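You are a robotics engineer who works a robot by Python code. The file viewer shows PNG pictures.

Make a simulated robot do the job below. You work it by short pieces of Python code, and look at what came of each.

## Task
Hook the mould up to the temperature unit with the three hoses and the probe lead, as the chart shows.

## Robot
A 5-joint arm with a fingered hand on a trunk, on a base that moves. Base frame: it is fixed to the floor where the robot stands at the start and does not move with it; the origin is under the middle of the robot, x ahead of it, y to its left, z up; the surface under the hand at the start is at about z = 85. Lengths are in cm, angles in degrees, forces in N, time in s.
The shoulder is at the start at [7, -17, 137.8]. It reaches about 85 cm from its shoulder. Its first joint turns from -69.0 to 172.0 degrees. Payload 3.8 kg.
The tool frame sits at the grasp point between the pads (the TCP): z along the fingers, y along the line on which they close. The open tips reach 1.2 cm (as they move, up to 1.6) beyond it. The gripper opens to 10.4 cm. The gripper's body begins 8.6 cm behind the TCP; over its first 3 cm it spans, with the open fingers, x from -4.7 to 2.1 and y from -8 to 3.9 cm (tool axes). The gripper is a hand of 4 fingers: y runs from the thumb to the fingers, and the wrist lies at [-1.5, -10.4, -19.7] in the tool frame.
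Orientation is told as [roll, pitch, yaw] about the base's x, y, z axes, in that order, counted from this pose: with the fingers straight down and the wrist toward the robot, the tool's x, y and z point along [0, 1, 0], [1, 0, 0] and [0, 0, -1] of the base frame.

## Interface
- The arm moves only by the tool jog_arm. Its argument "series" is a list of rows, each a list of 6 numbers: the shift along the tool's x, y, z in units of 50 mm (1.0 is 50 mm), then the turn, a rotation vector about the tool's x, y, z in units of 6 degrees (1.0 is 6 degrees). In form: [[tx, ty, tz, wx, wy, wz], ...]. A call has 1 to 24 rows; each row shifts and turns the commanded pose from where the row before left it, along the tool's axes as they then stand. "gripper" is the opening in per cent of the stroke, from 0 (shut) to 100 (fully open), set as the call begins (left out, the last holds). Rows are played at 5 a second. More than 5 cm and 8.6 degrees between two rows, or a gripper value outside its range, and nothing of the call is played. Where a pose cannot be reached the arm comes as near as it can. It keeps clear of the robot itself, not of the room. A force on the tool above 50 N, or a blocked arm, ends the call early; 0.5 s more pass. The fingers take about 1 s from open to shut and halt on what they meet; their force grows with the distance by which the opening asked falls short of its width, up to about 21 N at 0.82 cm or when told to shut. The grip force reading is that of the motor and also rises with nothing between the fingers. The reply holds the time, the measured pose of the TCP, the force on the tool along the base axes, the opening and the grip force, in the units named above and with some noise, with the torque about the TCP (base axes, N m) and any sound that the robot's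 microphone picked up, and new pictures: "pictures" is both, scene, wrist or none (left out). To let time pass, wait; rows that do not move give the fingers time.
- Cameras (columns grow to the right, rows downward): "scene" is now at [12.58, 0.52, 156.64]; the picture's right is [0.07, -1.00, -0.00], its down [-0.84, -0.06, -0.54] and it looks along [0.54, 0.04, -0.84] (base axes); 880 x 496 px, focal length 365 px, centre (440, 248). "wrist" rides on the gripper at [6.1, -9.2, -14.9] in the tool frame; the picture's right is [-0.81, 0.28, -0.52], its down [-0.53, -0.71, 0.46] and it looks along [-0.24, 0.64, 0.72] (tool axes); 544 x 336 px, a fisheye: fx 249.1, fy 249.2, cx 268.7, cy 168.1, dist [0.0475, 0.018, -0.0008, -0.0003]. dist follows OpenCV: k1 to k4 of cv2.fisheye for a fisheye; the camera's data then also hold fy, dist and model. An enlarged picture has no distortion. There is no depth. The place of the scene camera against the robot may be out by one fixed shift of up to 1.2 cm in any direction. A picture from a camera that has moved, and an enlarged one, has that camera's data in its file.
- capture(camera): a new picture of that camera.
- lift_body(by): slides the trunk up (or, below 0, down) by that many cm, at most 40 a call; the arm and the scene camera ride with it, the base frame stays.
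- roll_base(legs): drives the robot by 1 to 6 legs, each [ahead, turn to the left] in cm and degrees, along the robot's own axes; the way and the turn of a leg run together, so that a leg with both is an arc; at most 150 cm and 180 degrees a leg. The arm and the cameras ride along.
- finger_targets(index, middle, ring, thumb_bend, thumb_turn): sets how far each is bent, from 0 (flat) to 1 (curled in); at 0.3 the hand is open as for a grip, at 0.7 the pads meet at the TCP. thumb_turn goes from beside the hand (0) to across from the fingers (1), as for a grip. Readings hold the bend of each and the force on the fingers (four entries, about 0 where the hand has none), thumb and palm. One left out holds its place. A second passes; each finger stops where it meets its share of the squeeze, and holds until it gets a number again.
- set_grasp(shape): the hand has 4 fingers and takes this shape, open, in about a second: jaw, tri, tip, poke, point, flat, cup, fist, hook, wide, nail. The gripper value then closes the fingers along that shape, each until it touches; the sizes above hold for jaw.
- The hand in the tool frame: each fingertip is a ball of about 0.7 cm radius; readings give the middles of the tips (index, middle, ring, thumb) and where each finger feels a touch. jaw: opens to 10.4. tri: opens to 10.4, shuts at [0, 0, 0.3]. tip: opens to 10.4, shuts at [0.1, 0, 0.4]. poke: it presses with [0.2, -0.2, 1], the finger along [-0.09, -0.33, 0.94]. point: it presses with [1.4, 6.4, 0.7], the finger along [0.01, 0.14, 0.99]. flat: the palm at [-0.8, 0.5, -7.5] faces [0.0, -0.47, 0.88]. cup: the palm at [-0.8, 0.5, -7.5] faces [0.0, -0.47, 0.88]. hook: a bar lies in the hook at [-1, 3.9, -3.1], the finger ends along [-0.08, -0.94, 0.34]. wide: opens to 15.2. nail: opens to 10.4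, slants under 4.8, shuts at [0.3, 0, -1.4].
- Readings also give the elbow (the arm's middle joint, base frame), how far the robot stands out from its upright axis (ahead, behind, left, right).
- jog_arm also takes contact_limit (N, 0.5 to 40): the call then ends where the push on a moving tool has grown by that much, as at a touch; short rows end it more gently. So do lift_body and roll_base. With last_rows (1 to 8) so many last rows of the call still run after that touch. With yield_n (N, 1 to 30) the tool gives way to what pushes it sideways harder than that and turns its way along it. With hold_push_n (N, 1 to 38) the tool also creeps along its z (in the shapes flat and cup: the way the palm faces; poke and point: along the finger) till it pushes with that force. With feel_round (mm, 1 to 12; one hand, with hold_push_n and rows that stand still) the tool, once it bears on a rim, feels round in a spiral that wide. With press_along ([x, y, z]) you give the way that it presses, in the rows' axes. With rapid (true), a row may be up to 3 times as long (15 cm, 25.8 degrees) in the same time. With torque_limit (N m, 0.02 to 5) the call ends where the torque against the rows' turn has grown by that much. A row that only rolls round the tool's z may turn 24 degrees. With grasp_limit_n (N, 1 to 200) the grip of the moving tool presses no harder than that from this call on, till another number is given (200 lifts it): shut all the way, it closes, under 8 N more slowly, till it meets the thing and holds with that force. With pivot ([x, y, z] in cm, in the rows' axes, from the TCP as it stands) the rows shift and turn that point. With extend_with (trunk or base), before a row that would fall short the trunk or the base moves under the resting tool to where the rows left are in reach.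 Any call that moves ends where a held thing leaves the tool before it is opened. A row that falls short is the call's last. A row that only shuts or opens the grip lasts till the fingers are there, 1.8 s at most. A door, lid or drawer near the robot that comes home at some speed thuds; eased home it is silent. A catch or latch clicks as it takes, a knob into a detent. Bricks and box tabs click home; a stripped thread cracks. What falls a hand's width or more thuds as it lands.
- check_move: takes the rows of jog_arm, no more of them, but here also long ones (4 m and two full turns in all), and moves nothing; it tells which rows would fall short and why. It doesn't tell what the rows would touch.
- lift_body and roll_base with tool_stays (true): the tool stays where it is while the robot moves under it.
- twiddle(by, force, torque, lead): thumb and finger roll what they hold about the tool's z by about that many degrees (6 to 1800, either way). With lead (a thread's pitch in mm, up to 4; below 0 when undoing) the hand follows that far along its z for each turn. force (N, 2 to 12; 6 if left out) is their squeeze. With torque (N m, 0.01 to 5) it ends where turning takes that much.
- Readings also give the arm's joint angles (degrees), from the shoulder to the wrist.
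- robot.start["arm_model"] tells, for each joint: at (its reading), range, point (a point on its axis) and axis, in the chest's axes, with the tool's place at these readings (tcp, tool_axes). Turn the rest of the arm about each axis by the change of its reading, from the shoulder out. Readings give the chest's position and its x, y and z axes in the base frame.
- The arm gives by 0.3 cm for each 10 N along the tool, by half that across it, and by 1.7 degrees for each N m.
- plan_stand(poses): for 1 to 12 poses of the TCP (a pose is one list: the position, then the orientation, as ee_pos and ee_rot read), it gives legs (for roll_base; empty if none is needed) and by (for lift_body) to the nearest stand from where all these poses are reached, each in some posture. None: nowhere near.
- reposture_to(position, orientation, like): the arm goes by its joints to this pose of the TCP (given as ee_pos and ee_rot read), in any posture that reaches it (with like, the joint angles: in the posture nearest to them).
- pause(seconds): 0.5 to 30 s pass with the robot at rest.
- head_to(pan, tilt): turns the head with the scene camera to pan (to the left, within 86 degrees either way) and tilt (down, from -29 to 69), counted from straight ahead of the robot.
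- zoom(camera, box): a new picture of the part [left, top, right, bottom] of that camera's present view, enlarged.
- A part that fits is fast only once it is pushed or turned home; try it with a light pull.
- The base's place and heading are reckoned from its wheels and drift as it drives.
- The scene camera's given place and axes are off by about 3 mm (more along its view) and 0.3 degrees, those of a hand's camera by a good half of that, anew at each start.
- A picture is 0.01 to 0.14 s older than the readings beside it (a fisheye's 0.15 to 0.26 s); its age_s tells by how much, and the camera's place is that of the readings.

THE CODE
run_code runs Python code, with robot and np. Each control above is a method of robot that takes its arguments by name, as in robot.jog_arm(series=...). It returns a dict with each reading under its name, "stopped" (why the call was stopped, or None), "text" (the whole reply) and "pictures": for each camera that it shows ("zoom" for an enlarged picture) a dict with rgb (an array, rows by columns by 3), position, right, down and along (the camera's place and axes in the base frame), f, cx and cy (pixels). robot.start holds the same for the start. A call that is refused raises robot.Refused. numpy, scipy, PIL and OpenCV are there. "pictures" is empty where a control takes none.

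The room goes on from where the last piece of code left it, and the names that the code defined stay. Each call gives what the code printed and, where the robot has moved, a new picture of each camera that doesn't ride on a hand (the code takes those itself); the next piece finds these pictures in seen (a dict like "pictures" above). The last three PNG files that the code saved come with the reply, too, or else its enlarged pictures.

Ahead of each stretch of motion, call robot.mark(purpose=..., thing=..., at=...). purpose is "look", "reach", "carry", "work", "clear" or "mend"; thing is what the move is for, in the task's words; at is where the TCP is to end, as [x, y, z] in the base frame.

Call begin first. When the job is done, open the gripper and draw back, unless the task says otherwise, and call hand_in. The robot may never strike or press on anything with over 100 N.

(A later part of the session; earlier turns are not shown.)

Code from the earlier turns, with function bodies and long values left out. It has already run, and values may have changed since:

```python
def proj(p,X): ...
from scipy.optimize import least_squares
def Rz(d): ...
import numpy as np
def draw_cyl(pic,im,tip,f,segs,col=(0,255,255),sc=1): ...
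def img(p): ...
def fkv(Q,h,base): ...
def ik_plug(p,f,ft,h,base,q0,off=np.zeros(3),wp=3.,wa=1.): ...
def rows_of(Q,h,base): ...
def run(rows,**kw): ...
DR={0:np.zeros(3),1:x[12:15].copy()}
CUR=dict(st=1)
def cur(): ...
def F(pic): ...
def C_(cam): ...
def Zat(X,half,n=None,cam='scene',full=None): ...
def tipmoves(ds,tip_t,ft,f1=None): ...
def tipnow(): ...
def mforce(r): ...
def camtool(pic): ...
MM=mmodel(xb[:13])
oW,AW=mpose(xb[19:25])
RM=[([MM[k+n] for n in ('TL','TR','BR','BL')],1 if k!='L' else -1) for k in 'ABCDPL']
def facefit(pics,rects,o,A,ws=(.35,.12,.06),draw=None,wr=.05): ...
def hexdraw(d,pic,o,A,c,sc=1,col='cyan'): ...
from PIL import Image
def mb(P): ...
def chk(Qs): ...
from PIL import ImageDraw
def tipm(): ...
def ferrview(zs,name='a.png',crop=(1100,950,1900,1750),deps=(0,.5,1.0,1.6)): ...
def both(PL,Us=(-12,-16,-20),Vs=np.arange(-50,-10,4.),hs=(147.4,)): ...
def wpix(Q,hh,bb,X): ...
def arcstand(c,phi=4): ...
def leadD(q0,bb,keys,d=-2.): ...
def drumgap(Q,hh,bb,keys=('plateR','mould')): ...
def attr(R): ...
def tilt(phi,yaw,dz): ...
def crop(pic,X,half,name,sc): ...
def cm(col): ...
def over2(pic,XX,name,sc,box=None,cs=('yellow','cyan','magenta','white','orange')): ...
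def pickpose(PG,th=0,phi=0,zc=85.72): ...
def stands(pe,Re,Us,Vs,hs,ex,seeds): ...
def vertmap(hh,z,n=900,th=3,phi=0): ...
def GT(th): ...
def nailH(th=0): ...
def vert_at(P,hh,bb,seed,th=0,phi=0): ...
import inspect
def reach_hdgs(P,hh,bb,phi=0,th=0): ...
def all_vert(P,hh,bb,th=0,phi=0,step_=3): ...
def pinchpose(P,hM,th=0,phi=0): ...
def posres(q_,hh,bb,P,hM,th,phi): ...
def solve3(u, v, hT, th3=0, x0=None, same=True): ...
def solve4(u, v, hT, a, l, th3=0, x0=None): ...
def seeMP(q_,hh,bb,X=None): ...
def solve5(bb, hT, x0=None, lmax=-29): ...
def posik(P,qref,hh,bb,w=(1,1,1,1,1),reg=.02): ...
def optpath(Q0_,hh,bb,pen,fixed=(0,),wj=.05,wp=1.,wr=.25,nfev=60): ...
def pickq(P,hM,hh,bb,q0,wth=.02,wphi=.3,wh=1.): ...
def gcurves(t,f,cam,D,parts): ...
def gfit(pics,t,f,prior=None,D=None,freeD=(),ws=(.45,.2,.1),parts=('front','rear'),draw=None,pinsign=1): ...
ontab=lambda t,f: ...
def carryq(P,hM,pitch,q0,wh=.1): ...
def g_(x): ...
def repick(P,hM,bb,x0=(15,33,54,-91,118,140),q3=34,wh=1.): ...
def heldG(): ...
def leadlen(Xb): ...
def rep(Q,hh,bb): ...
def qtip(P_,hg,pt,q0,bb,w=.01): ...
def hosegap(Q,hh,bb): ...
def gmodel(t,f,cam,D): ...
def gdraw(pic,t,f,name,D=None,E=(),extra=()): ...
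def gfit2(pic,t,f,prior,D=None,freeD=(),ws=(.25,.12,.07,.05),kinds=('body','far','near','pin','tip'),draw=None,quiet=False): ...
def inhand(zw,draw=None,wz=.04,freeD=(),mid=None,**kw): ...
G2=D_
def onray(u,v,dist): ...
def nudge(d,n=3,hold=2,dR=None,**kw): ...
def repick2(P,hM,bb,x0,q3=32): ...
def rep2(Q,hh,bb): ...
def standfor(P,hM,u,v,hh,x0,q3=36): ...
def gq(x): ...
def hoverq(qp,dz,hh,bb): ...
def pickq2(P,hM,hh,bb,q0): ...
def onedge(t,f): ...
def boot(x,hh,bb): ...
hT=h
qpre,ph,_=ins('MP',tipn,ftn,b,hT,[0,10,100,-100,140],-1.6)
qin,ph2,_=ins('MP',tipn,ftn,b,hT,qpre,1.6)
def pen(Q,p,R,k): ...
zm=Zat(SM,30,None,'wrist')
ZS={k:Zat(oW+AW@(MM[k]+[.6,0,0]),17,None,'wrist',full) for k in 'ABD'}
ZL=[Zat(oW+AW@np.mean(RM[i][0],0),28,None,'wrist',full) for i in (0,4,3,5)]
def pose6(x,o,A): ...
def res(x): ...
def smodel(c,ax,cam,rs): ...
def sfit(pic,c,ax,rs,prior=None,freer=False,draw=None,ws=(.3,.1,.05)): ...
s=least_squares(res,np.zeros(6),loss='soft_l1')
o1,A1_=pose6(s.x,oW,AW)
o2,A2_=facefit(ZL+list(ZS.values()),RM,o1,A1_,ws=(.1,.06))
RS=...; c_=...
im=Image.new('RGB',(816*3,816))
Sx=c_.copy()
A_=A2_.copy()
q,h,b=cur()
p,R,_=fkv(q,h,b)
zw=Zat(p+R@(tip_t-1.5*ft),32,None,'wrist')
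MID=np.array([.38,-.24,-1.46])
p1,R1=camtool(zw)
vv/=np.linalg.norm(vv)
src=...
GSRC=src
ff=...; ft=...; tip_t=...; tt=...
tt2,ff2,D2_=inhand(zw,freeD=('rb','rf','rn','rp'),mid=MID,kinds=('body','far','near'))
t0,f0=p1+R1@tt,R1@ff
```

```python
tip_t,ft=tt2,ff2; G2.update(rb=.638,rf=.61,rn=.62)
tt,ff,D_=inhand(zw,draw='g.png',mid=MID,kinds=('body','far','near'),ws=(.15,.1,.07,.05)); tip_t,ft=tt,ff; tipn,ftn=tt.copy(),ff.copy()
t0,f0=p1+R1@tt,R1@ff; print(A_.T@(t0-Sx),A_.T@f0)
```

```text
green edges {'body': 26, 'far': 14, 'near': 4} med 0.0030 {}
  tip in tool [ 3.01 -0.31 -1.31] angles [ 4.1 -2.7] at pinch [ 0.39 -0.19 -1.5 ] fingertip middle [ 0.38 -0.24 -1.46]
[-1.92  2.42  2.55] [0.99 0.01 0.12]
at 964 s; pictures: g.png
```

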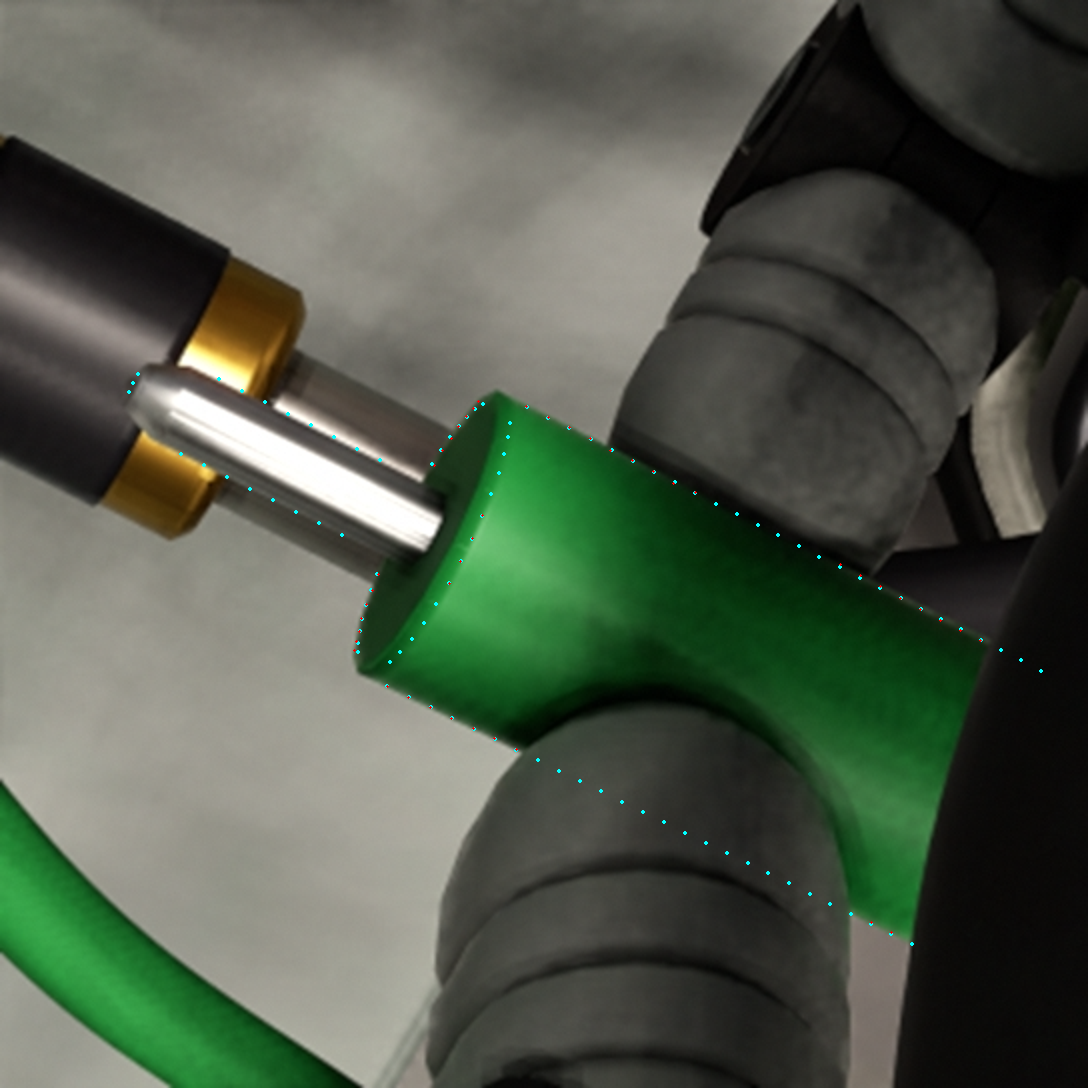

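```python
G2.update(dn=0.,rf=.605,rn=.605)
srcm=inspect.getsource(gmodel).replace("D['rn']","D['rf']"); exec(srcm)
tip_t,ft=tt2,ff2
out=[]
for k_ in range(3):
    zw=Zat(p+R@(tip_t-1.5*ft),28,None,'wrist'); tt,ff,D_=inhand(zw,draw='g.png',mid=MID,kinds=('body','far','near'),ws=(.06,.05,.04),freeD=('rf','rb')); tip_t,ft=tt,ff
p1,R1=camtool(zw); t0,f0=p1+R1@tt,R1@ff; print(A_.T@(t0-Sx),A_.T@f0)
```

```text
green edges {'body': 28, 'far': 14, 'near': 14} med 0.0025 {'rf': 0.592, 'rb': 0.637}
  tip in tool [ 3.02 -0.27 -1.24] angles [ 5.9 -1.5] at pinch [ 0.39 -0.2  -1.51] fingertip middle [ 0.38 -0.24 -1.46]
  green edges {'body': 27, 'far': 14, 'near': 14} med 0.0021 {'rf': 0.591, 'rb': 0.637}
  tip in tool [ 3.02 -0.27 -1.24] angles [ 5.8 -1.5] at pinch [ 0.39 -0.2  -1.51] fingertip middle [ 0.38 -0.24 -1.46]
  green edges {'body': 27, 'far': 14, 'near': 14} med 0.0023 {'rf': 0.591, 'rb': 0.637}
  tip in tool [ 3.02 -0.27 -1.24] angles [ 5.8 -1.5] at pinch [ 0.39 -0.2  -1.51] fingertip middle [ 0.38 -0.24 -1.46]
[-1.9   2.42  2.47] [1.   0.01 0.08]
at 964 s; pictures: g.png
```

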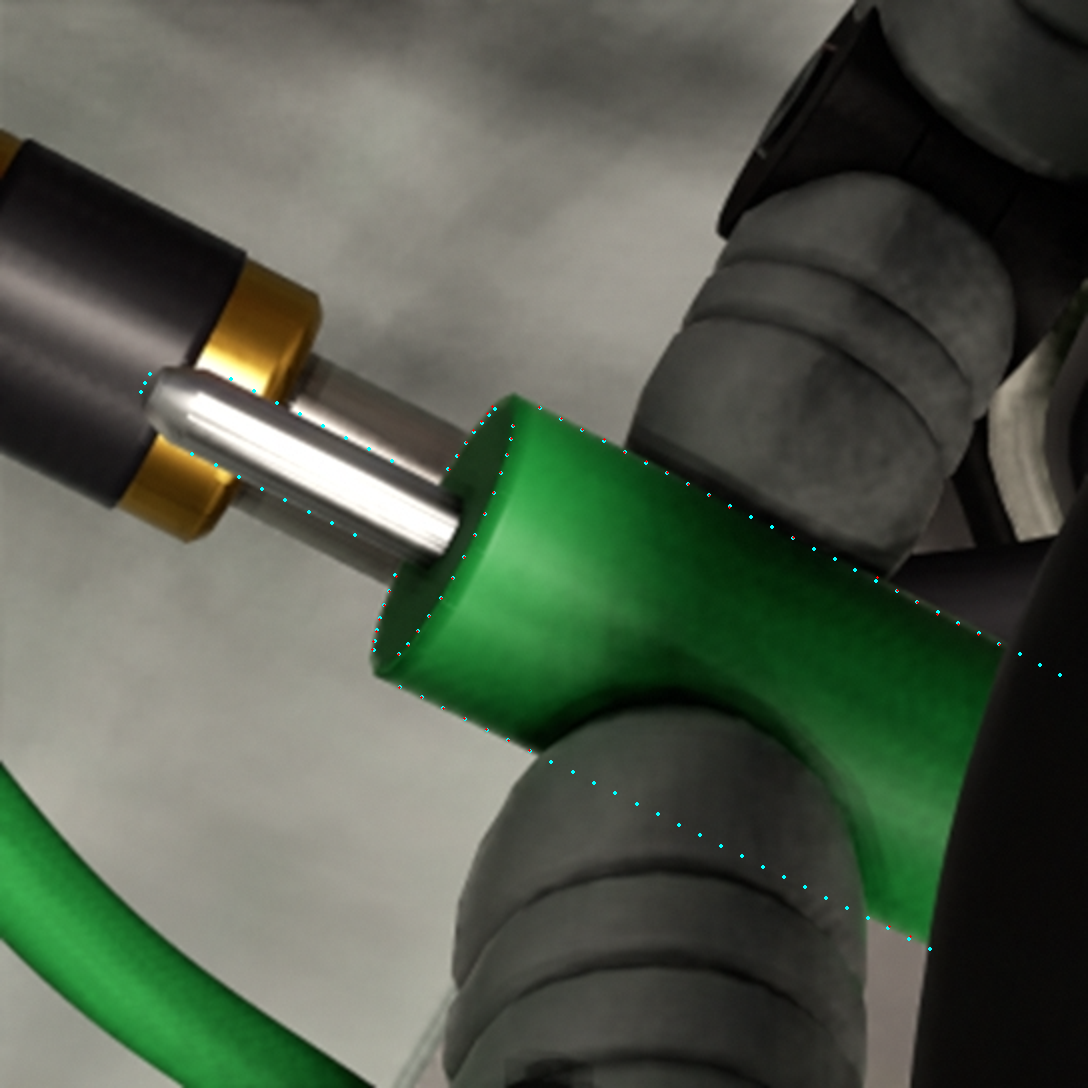

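```python
G2.update(rb=.637,rf=.591); tipn,ftn=tip_t.copy(),ft.copy()
e=A_.T@(t0-Sx); fa=A_.T@f0
def aim(e,fa,goal,n=4,lim=None,hold=2,lead=1.):
    q,h,b=cur(); p,R,_=fkv(q,h,b); f1=R@ft+A_@(np.array([1,0,0])-fa); f1/=np.linalg.norm(f1); d=np.array(goal)-e; t0=p+R@tip_t; f0=R@ft; Q=[q]
    for w in np.linspace(0,1,n+1)[1:]:
        wl=min(1,w*lead); wl=3*wl**2-2*wl**3; f=f0+(f1-f0)*wl
        Q.append(ik_plug(t0+A_@(d*[w,wl,wl]),f/np.linalg.norm(f),ft,h,b,Q[-1],off=tip_t))
    kw={} if lim is None else dict(contact_limit=lim)
    r=run(rows_of(np.array(Q),h,b)+[[0]*6]*hold,**kw); print('F',A_.T@Rz(DR[CUR['st']][2])@mforce(r),'ff',r['finger forces'],r['fingertips'][0],r['fingertips'][3]); return r
def look(draw='g.png',plug=True):
    global tip_t,ft,Sx
    full=C_('wrist'); p1,R1=camtool(full); X=(p1+R1@(tip_t-1.2*ft)+Sx)/2; zw=Zat(X,38,None,'wrist',full); p1,R1=camtool(zw)
    if plug: tip_t,ft,_=inhand(zw,mid=MID,kinds=('body','far','near'),ws=(.08,.05,.04))
    Sx,_=sfit(zw,Sx,A_[:,0],RS); t0,f0=p1+R1@tip_t,R1@ft; e=A_.T@(t0-Sx); fa=A_.T@f0
    ring=lambda s,r_:np.array([Sx+A_@[s,r_*np.cos(a),r_*np.sin(a)] for a in np.linspace(0,2*np.pi,40)])
    gdraw(zw,t0,f0,draw,extra=[ring(0,RS),ring(0,.19)]); print('tip vs mouth (along,left,up)',e,'dir',fa,'deg',np.degrees(fa[1:]).round(1)); return e,fa,zw
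robot.mark(purpose='carry',thing='probe lead plug',at=list(fkv(qpre,hT,b)[0]))
r=aim(e,fa,(-.9,0,.05),n=8,lead=1.2)
e,fa,zw=look(); w=C_('wrist'); img(w).resize((1088,672),Image.LANCZOS).save('w.png')
```

```text
t 966.3 stop None pos [20.91, -4.32, 95.27] rot [5.0, 28.2, -62.7] F [1.0, -0.1, 0.0] gap 0.67 gf 9.5 q [  -2.2    8.8  102.8 -104.7  142.1] base [-11.64 -36.86  76.55] h 148.82
    ['mean force: [-0.25, -0.08, 0.04]', 'touch: [[0.34, 0.43, -1.36], -, -, [0.3, -0.81, -1.49]]', "joints allow a turn about the tool's z of: [0.0, 0.0]"]
F [-0.26  0.05  0.04] ff [9.7, 0.0, 0.0, 0.1, 9.6, 0.0] [0.46, 0.87, -1.39] [0.3, -1.38, -1.5]
  green edges {'body': 18, 'far': 14, 'near': 14} med 0.0026 {}
  tip in tool [ 3.02 -0.3  -1.28] angles [ 5.1 -2.4] at pinch [ 0.39 -0.19 -1.51] fingertip middle [ 0.38 -0.24 -1.46]
  socket edges {'sil': 18, 'rim': 12} med 0.0006 r 0.7459 [-0.05  3.11 96.45]
tip vs mouth (along,left,up) [-0.97 -0.02  0.2 ] dir [1.   0.01 0.02] deg [0.3 1.1]
at 966 s; pictures: scene, g.png, w.png
```

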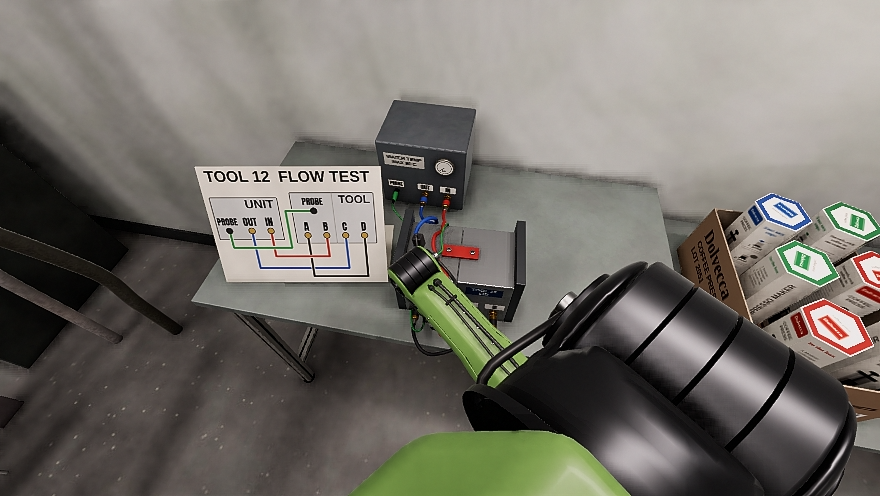

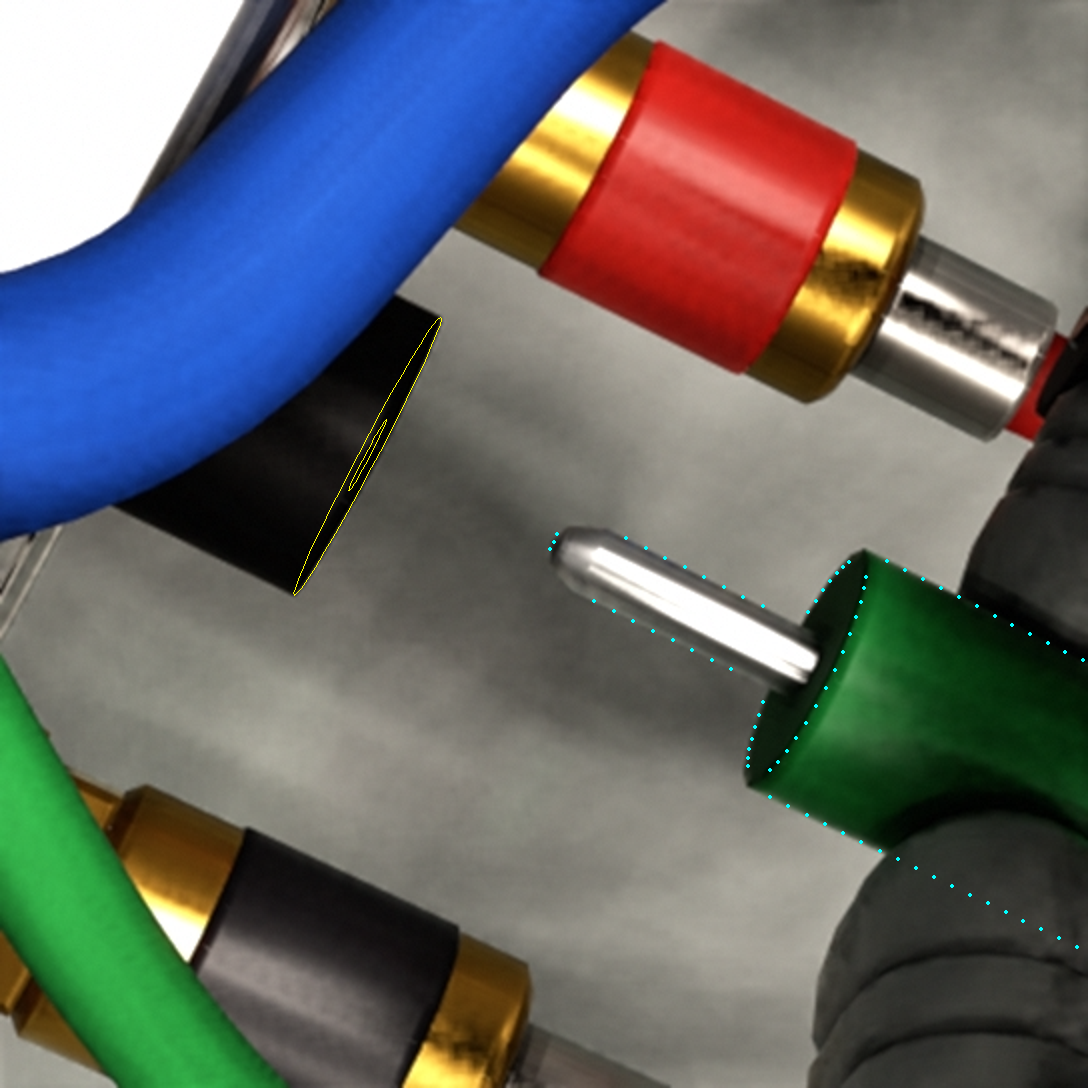

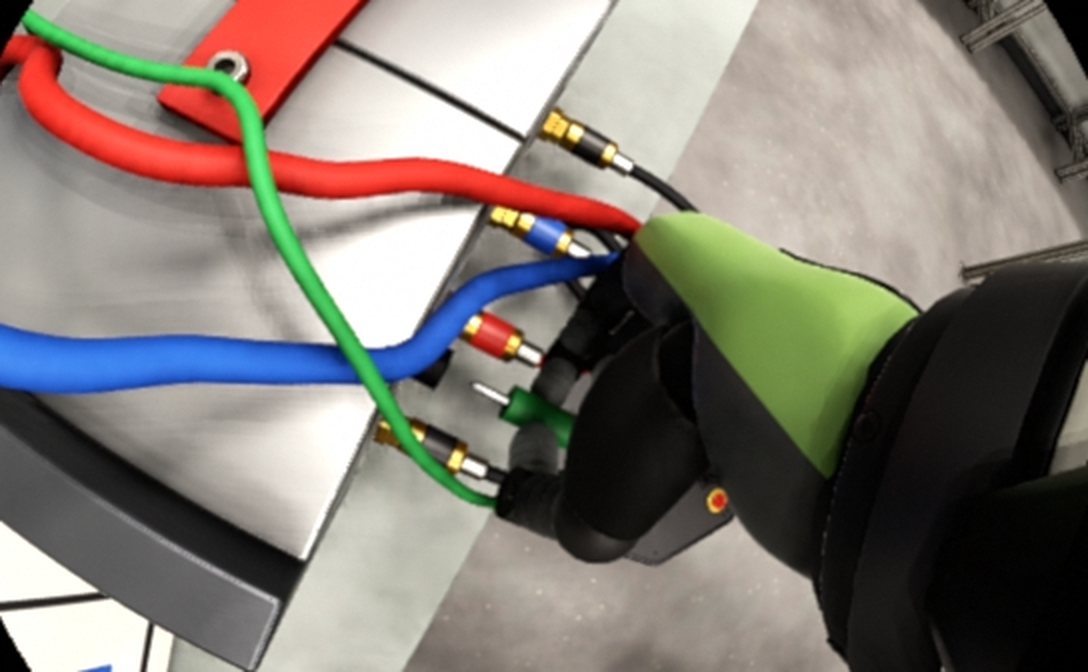

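```python
robot.mark(purpose='work',thing='probe lead plug into mould PROBE',at=list(fkv(qin,hT,b)[0]))
r=aim(e,fa*[1,1,.7],(.6,0,.06),n=10,lim=2.5,hold=0,lead=2.5)
zw=Zat(Sx-.8*A_[:,0],38,None,'wrist'); img(zw).resize((1088,1088),Image.BICUBIC).save('g.png'); print(tipm())
```

```text
t 969.0 stop stopped in row 10: the force on the tool changed by as much as was asked; the commanded pose now lies on the row's line, as far along as the tool got pos [22.15, -3.6, 95.2] rot [4.6, 26.5, -63.5] F [-1.7, 0.5, 1.0] gap 0.67 gf 9.4 q [   0.3    9.6   99.7 -105.8  141.9] base [-11.66 -36.87  76.55] h 148.82
    ['touch: [[0.32, 0.42, -1.39], -, -, [0.19, -0.79, -1.5]]', "joints allow a turn about the tool's z of: [0.0, 0.0]", "stopped in row 10: the force on the tool changed by as much as was asked; the commanded pose now lies on the row's line, as far along as the tool got"]
F [-1.24  1.26  1.  ] ff [9.8, 0.0, 0.0, 0.0, 9.8, 0.0] [0.46, 0.87, -1.39] [0.25, -1.25, -1.54]
[ 0.36 -0.12  0.16]
at 969 s; pictures: scene, g.png
```

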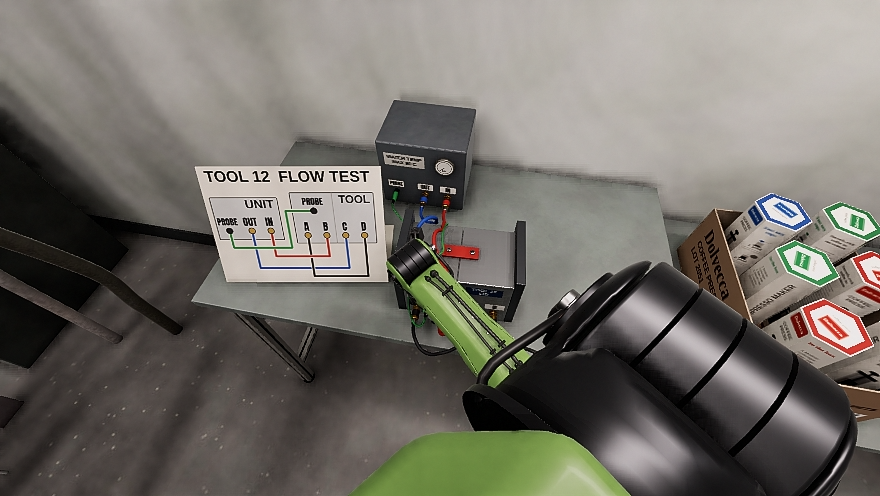

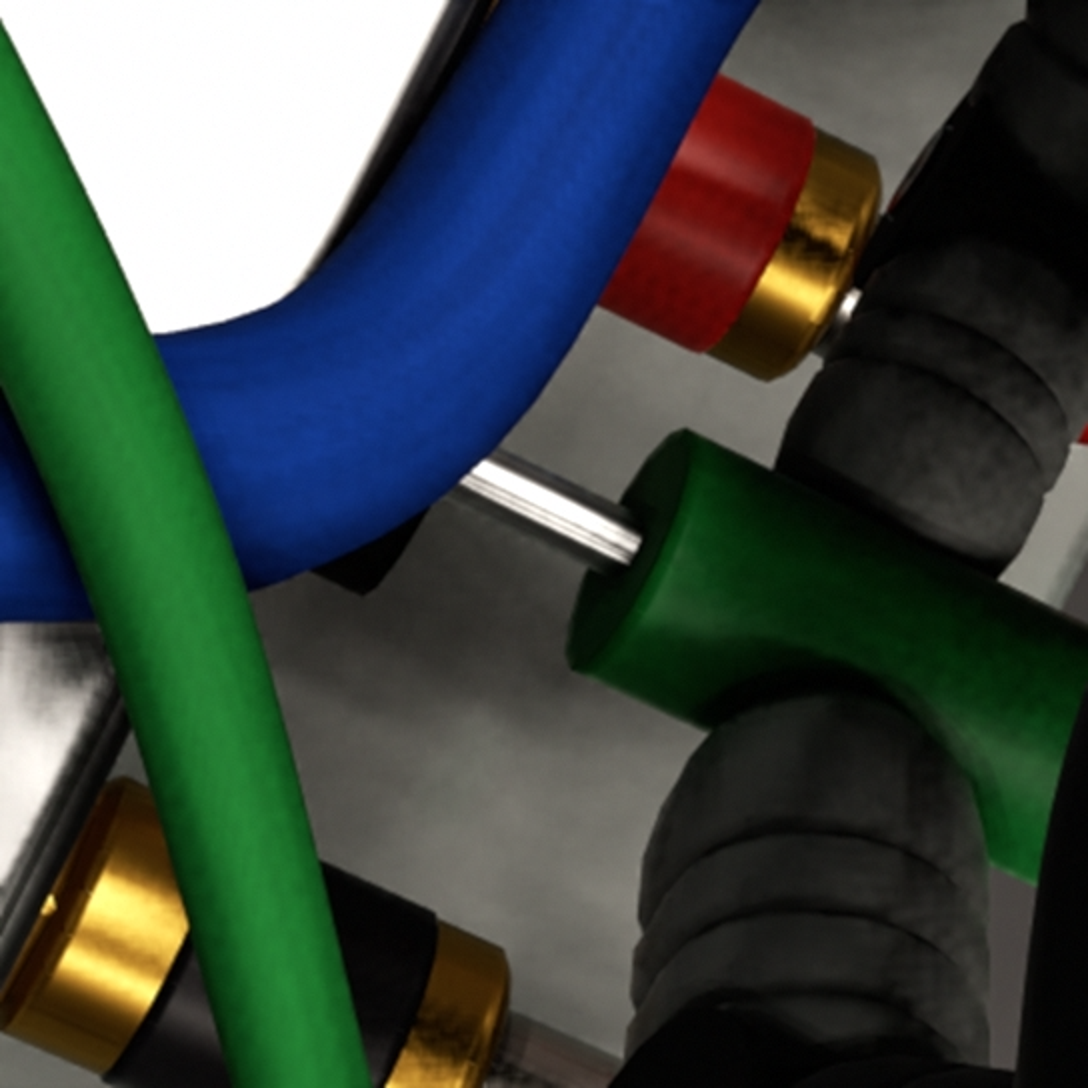

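```python
zw=Zat(Sx-.8*A_[:,0],30,None,'wrist'); p1,R1=camtool(zw)
tt,ff,_=inhand(zw,mid=MID,kinds=('body','far','near'),ws=(.12,.08,.05,.04)); t0,f0=p1+R1@tt,R1@ff
vv=Sx-F(zw)['position']; vv/=np.linalg.norm(vv); S0_=Sx.copy()
S2,_=sfit(zw,Sx,A_[:,0],RS,prior=lambda c:[(c-S0_)@vv/.01])
ring=lambda S_,s,r_:np.array([S_+A_@[s,r_*np.cos(a),r_*np.sin(a)] for a in np.linspace(0,2*np.pi,40)])
gdraw(zw,t0,f0,'g.png',extra=[ring(S2,0,RS),ring(S2,0,.19)]); print('tip vs mouth',A_.T@(t0-S2),'dir',np.degrees(A_.T@f0)[1:].round(1))
r=robot.pause(seconds=.5) if False else None
```

```text
green edges {'body': 20, 'far': 13, 'near': 14} med 0.0024 {}
  tip in tool [ 2.99 -0.4  -1.38] angles [ 3.4 -4.4] at pinch [ 0.39 -0.2  -1.54] fingertip middle [ 0.38 -0.24 -1.46]
  socket edges {'sil': 4, 'rim': 6} med 0.0013 r 0.7459 [-0.08  3.02 96.46]
tip vs mouth [0.34 0.02 0.28] dir [1. 3.]
at 969 s; pictures: g.png
```

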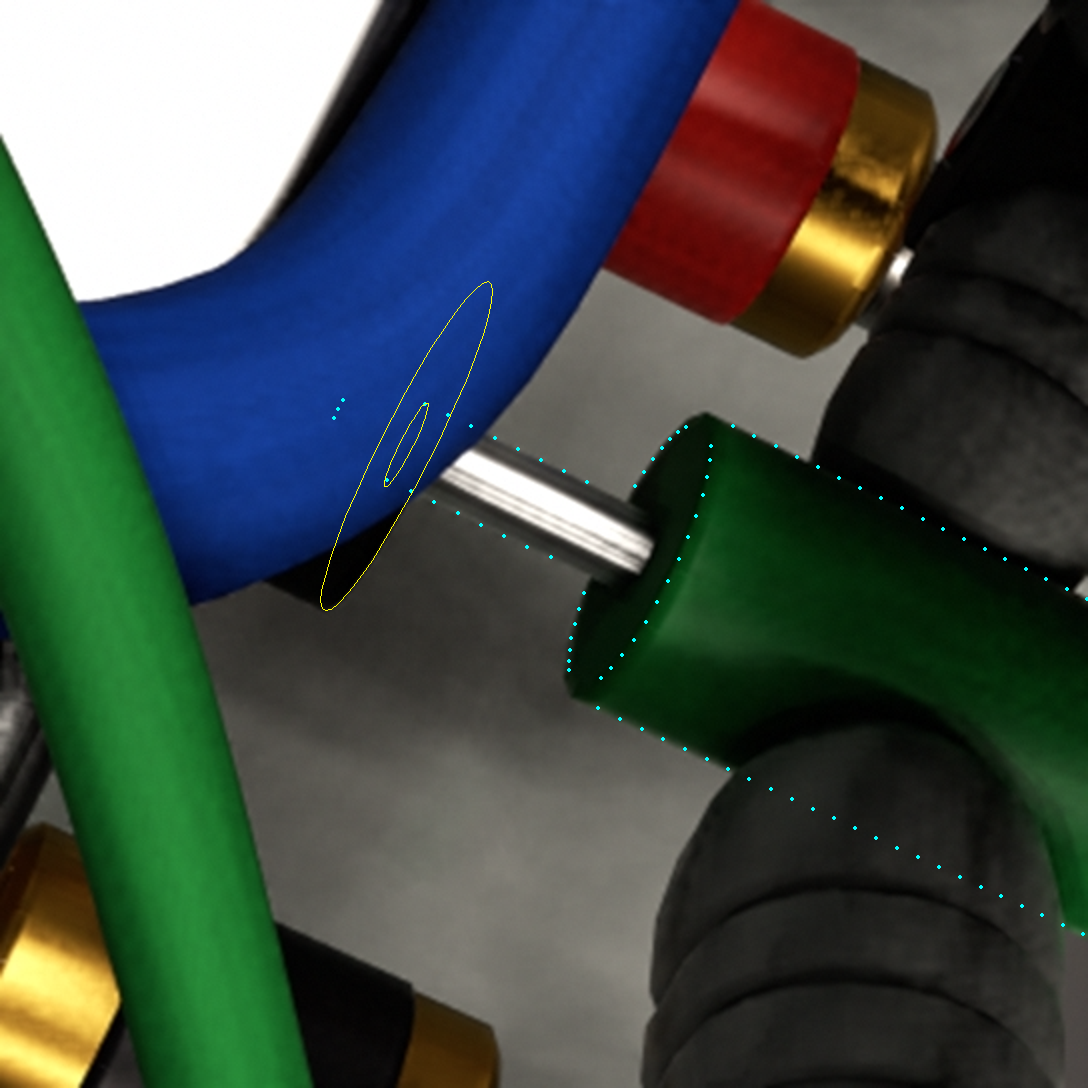

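```python
tip_t,ft=tt,ff
def shove(ds,lim,hold=0):
    t0=tipnow(); r=run(tipmoves([A_@np.array(d) for d in ds],tip_t,ft)+[[0]*6]*hold,contact_limit=lim) if lim else run(tipmoves([A_@np.array(d) for d in ds],tip_t,ft)+[[0]*6]*hold)
    print('moved',A_.T@(tipnow()-t0),'F',A_.T@Rz(DR[CUR['st']][2])@mforce(r),'ff',r['finger forces'],r['fingertips'][0],r['fingertips'][3]); return r
def look2():
    zw=Zat(Sx-.8*A_[:,0],34,None,'wrist'); p1,R1=camtool(zw)
    try:
        tt,ff,_=inhand(zw,mid=MID,kinds=('body','far','near'),ws=(.15,.08,.05,.04)); t0,f0=p1+R1@tt,R1@ff
        gdraw(zw,t0,f0,'g.png',extra=[ring(S2,0,RS)]); print('tip vs mouth (readings)',A_.T@(t0-S2),'dir',np.degrees(A_.T@f0)[1:].round(1)); return tt,ff,zw
    except Exception as ex: print(ex); img(zw).resize((1088,1088),Image.BICUBIC).save('g.png')
r=shove([(.05,.02,.07),(.15,.03,.13),(.35,.03,.13),(.55,.03,.13),(.75,.03,.13),(.95,.03,.13)],6)
o_=look2()
```

```text
t 970.9 stop stopped in row 6: the force on the tool changed by as much as was asked; the commanded pose now lies on the row's line, as far along as the tool got pos [22.57, -3.61, 95.16] rot [4.4, 25.7, -63.8] F [-2.8, -1.6, 0.0] gap 0.66 gf 9.4 q [   1.3   10.    98.5 -106.4  141.9] base [-11.6  -36.8   76.56] h 148.75
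    ['touch: [[0.36, 0.46, -1.44], -, -, [0.19, -0.79, -1.51]]', "joints allow a turn about the tool's z of: [0.0, 0.0]", "stopped in row 6: the force on the tool changed by as much as was asked; the commanded pose now lies on the row's line, as far along as the tool got"]
moved [ 0.63 -0.08 -0.06] F [-3.22 -0.04 -0.  ] ff [9.7, 0.1, 0.0, 0.0, 10.0, 0.0] [0.37, 0.8, -1.46] [0.25, -1.25, -1.54]
  green edges {'body': 18, 'far': 0, 'near': 0} med 0.0017 {}
  tip in tool [ 2.7  -0.49 -1.41] angles [ 2.6 -7.4] at pinch [ 0.39 -0.19 -1.51] fingertip middle [ 0.38 -0.24 -1.46]
tip vs mouth (readings) [ 0.58 -0.1   0.33] dir [3.  4.8]
at 971 s; pictures: scene, g.png
```

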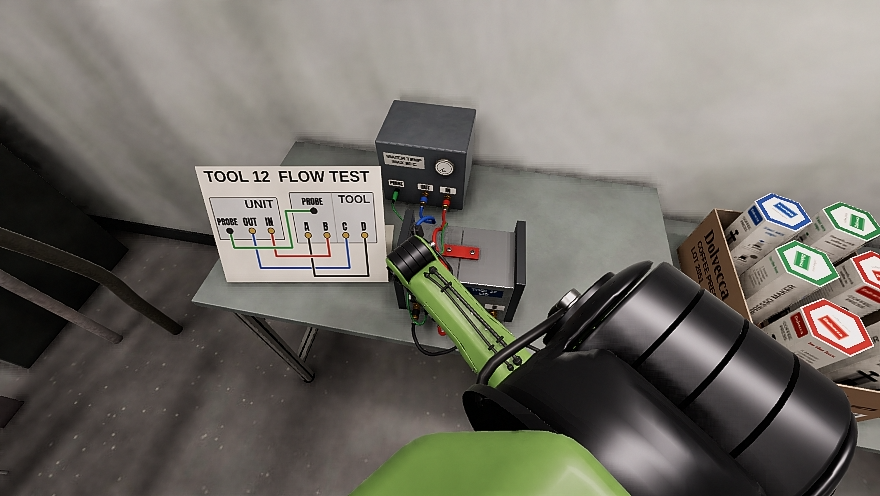

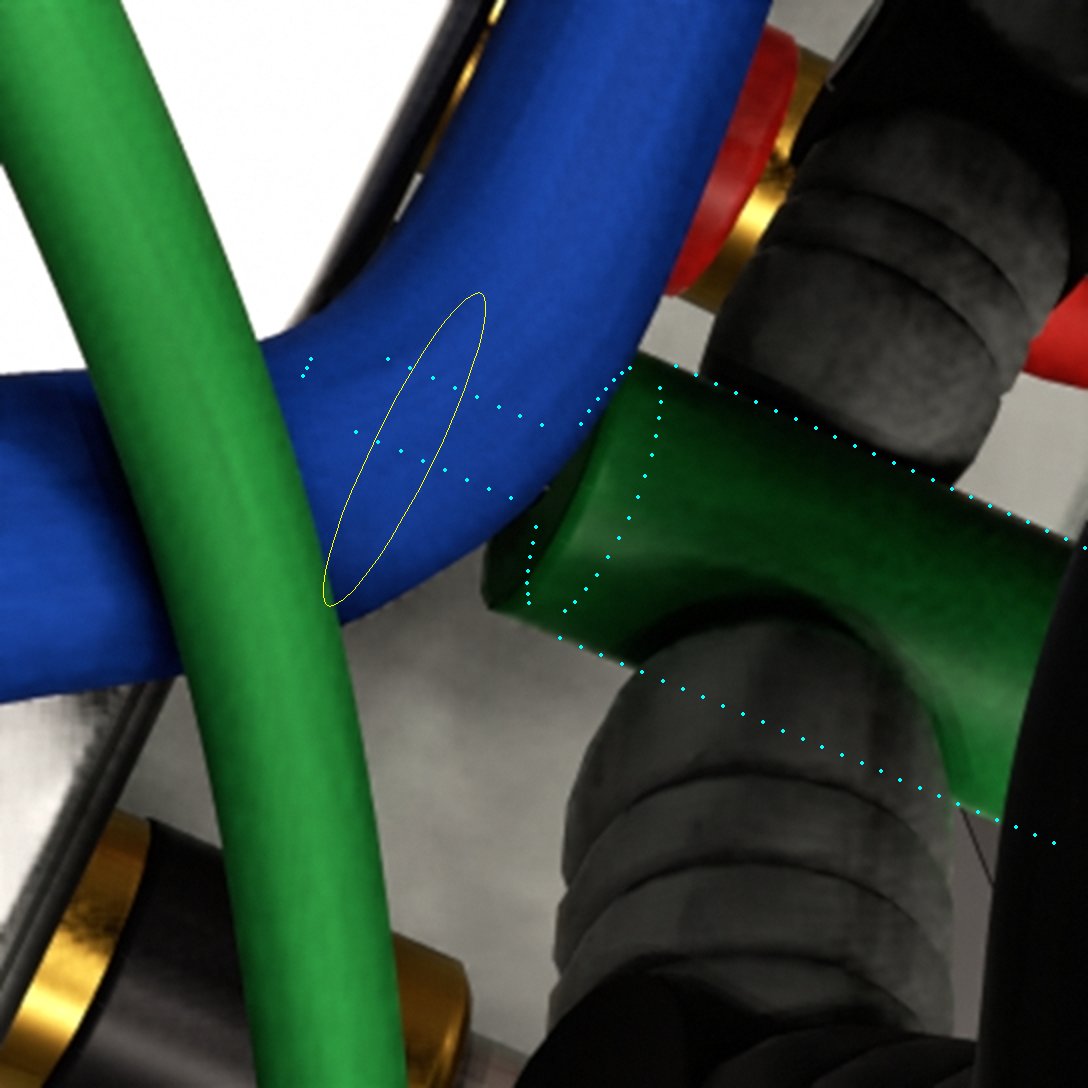

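```python
def dirT(th,yw): return np.array([np.cos(np.radians(th))*np.cos(np.radians(yw)),np.sin(np.radians(yw)),np.sin(np.radians(th))*np.cos(np.radians(yw))])
exec(GSRC.replace("if g.max()<150: continue","if g.max()<60: continue"))
tip_s,ft_s=tip_t.copy(),ft.copy(); ft=dirT(2.8,-7); tip_t=np.array([.39,-.19,-1.52])+2.62*ft
zw=Zat(Sx-1.3*A_[:,0],28,None,'wrist'); p1,R1=camtool(zw)
tt,ff,_=inhand(zw,mid=MID,kinds=('body','far','near'),ws=(.08,.06,.05,.04)); t0,f0=p1+R1@tt,R1@ff
gdraw(zw,t0,f0,'g.png'); im=np.asarray(Image.open('g.png')).astype(float); Image.fromarray((255*(im/255)**.6).astype(np.uint8)).save('g.png')
print('tip vs mouth (readings)',A_.T@(t0-S2),'dir',np.degrees(A_.T@f0)[1:].round(1),'pinch',A_.T@(t0-2.62*f0-S2))
```

```text
green edges {'body': 23, 'far': 4, 'near': 13} med 0.0028 {}
  tip in tool [ 2.92 -0.48 -1.33] angles [ 3.9 -6.6] at pinch [ 0.39 -0.19 -1.51] fingertip middle [ 0.38 -0.24 -1.46]
tip vs mouth (readings) [ 0.8  -0.09  0.27] dir [2.9 3.2] pinch [-1.81 -0.22  0.13]
at 971 s; pictures: g.png
```

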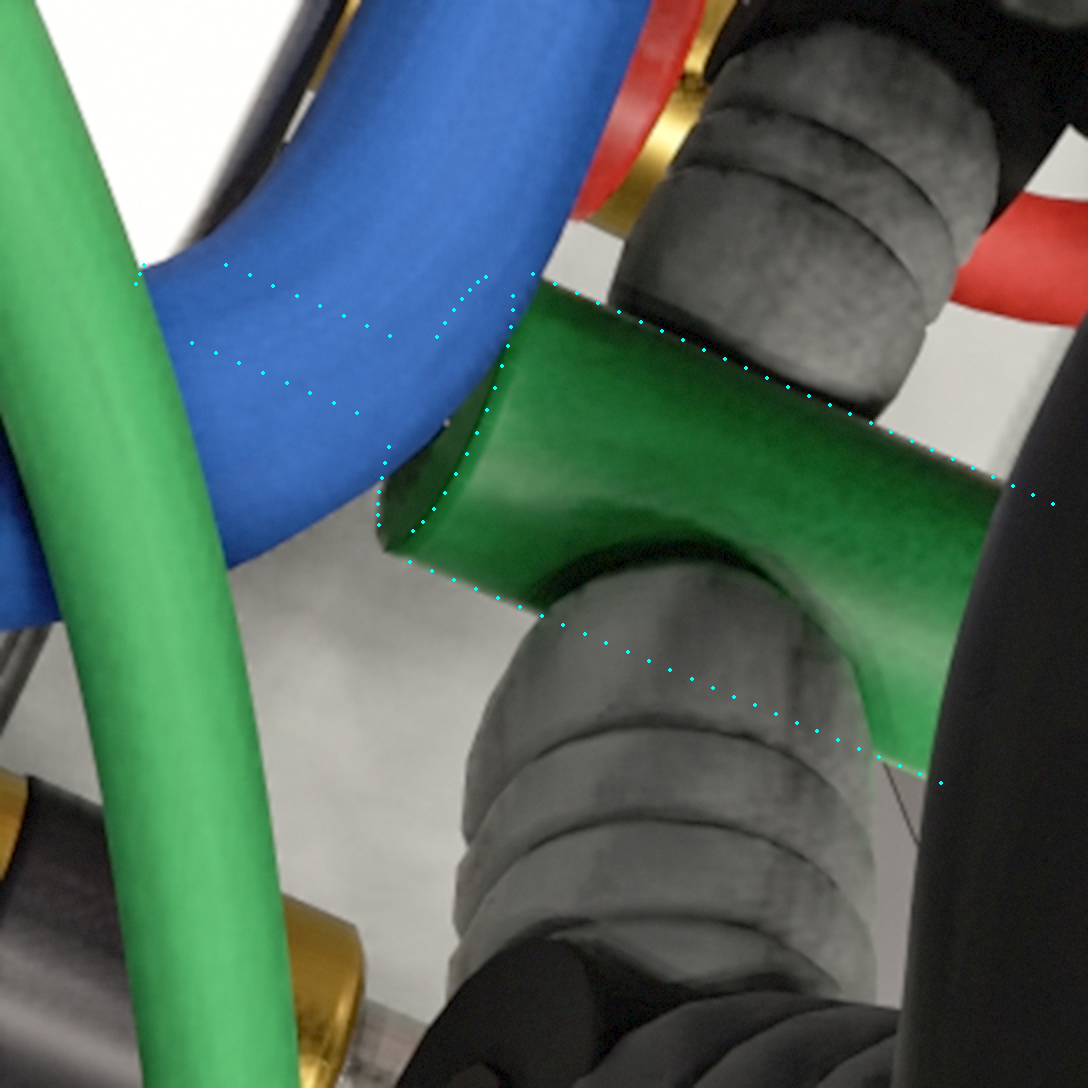

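```python
tip_t,ft=tt,ff
r=shove([(.03,.09,.08),(.12,.17,.14),(.3,.19,.15),(.5,.2,.16),(.7,.21,.16),(.9,.22,.17),(1.1,.23,.17),(1.3,.24,.17),(1.5,.24,.17)],13)
def look3():
    zw=Zat(Sx-1.*A_[:,0],34,None,'wrist'); p1,R1=camtool(zw)
    try:
        tt,ff,_=inhand(zw,mid=MID,kinds=('body','near'),ws=(.1,.06,.05)); t0,f0=p1+R1@tt,R1@ff; print('tip vs mouth (readings)',A_.T@(t0-S2),'dir',np.degrees(A_.T@f0)[1:].round(1))
    except Exception as ex: print(ex)
    im=np.asarray(img(zw).resize((1088,1088),Image.BICUBIC)).astype(float); Image.fromarray((255*(im/255)**.6).astype(np.uint8)).save('g.png'); return zw
zw=look3(); print(tipm())
```

```text
t 973.2 stop None pos [23.69, -2.82, 95.3] rot [4.5, 24.7, -63.8] F [-11.4, -6.4, -2.2] gap 0.57 gf 10.1 q [   3.5   10.7   96.  -106.6  141.4] base [-11.91 -36.95  76.56] h 148.72
    ['touch: [[0.31, 0.63, -1.31], -, -, [0.09, -0.65, -1.45]]', "joints allow a turn about the tool's z of: [0.0, 0.0]"]
moved [1.01 0.25 0.11] F [-13.07  -0.06  -2.2 ] ff [8.7, 0.1, 0.0, 0.1, 8.2, 0.0] [0.33, 0.81, -1.26] [0.04, -1.27, -1.56]
  green edges {'body': 8, 'near': 9} med 0.0067 {}
  tip in tool [ 2.98 -0.66 -1.49] angles [ 0.1 -9.8] at pinch [ 0.39 -0.21 -1.5 ] fingertip middle [ 0.38 -0.24 -1.46]
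tip vs mouth (readings) [2.11 0.27 0.69] dir [4.3 8.2]
[2.04 0.08 0.47]
at 973 s; pictures: scene, g.png
```

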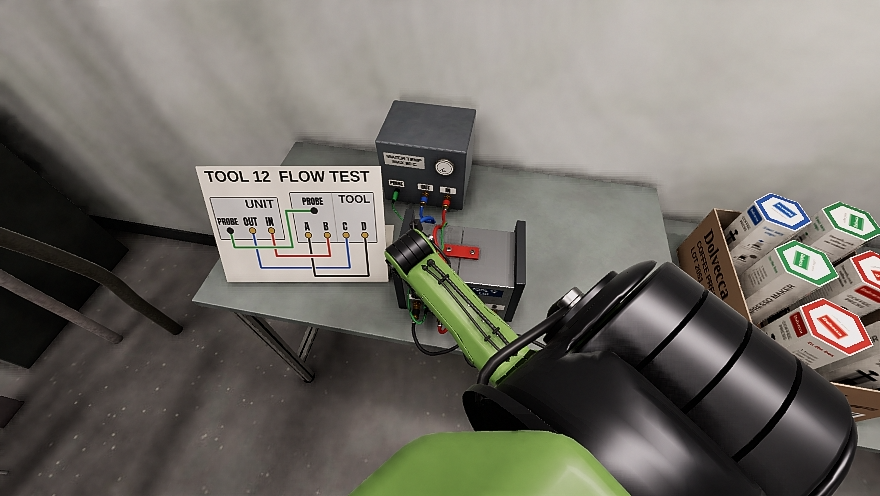

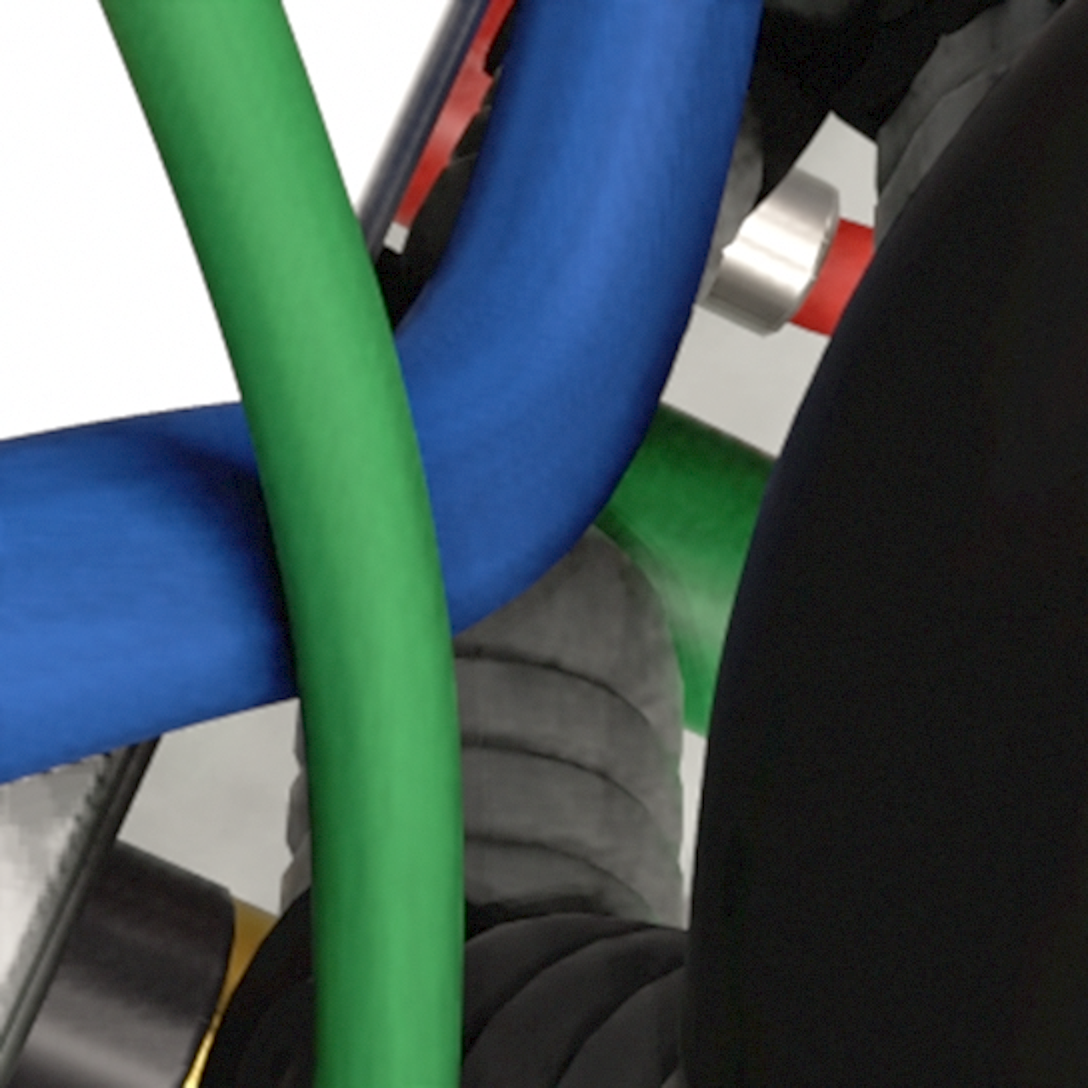

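```python
zs=Zat(Sx-4*A_[:,0],25); im=img(zs).resize((1320,744),Image.BICUBIC); draw_cyl(F(zs),im,S2+1.36*A_[:,0],A_[:,0],[(1.38,.64),(4.35,.64),(5.5,.3)],sc=1.5); im.save('s.png')
w=C_('wrist'); img(w).resize((1088,672),Image.LANCZOS).save('w.png')
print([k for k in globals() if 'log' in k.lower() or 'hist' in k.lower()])
```

```text
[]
at 973 s; pictures: s.png, w.png
```

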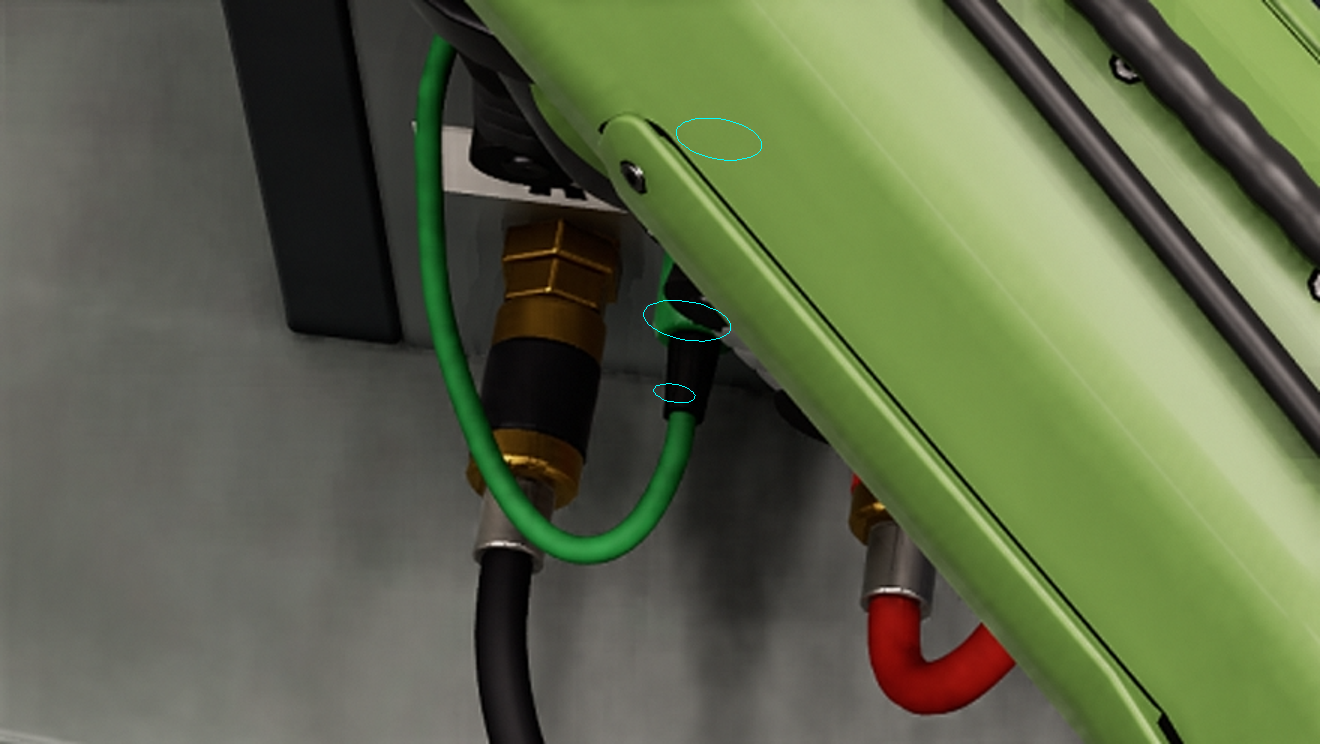

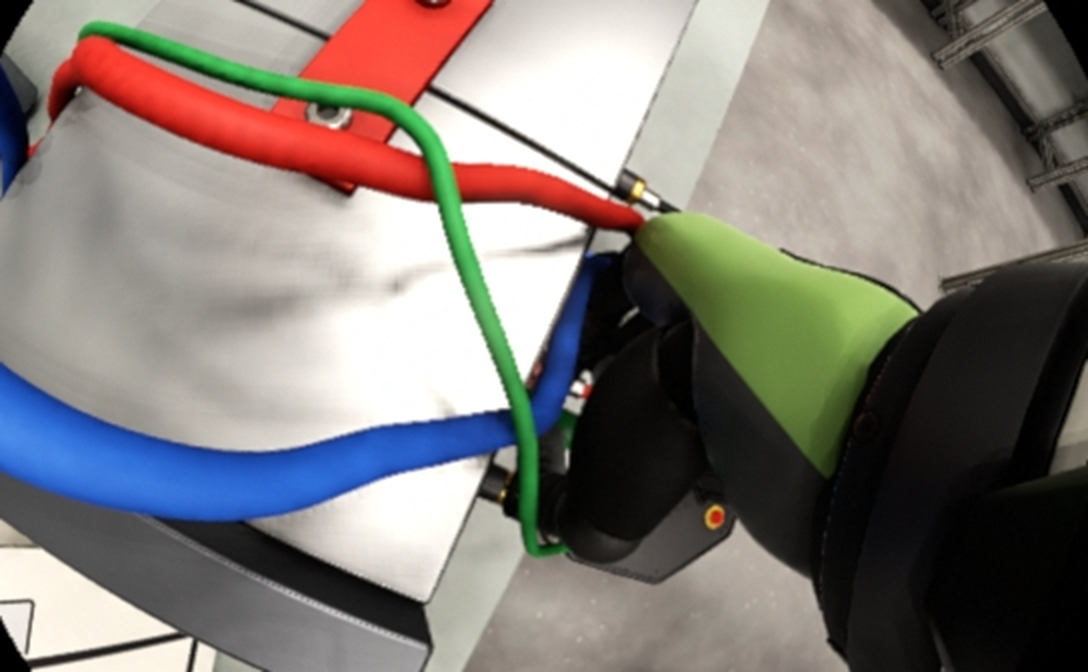

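```python
def bootpos(draw='s.png'):
    full=C_('scene'); ZZ=[Zat(oW+AW@np.mean(RM[i][0],0),25,None,'scene',full) for i in (0,3,5)]
    o3,A3=facefit(ZZ,RM,oW,AW,ws=(.45,.2,.08),wr=.2); M3=o3+A3@(MM['MP']+[.03,0,0]); z=Zat(M3-3*A3[:,0],25,None,'scene',full)
    u,v=proj(F(z),M3-3*A3[:,0])[0]; sc=4; box=[int(u-130),int(v-110),int(u+130),int(v+110)]
    im=img(z).resize((880*sc,496*sc),Image.BICUBIC); im=Image.fromarray((255*(np.asarray(im)/255)**.6).astype(np.uint8)); draw_cyl(F(z),im,M3,A3[:,0],[(0,.75),(2.8,.64),(4.14,.29)],sc=sc); hexdraw(ImageDraw.Draw(im),z,o3,A3,MM['A'],sc)
    im.crop([x*sc for x in box]).save(draw); print('px per cm along',np.diff(proj(F(z),[M3-4*A3[:,0],M3-5*A3[:,0]]),axis=0)*sc); return z,M3,A3
z3,M3,A3=bootpos()
```

```text
face: n 110 med 0.005 offset [ 0.36 -0.05 -0.36 -0.19  0.38  0.09] sd [0.03 0.01 0.06]
px per cm along [[-28.86 168.65]]
at 973 s; pictures: s.png
```

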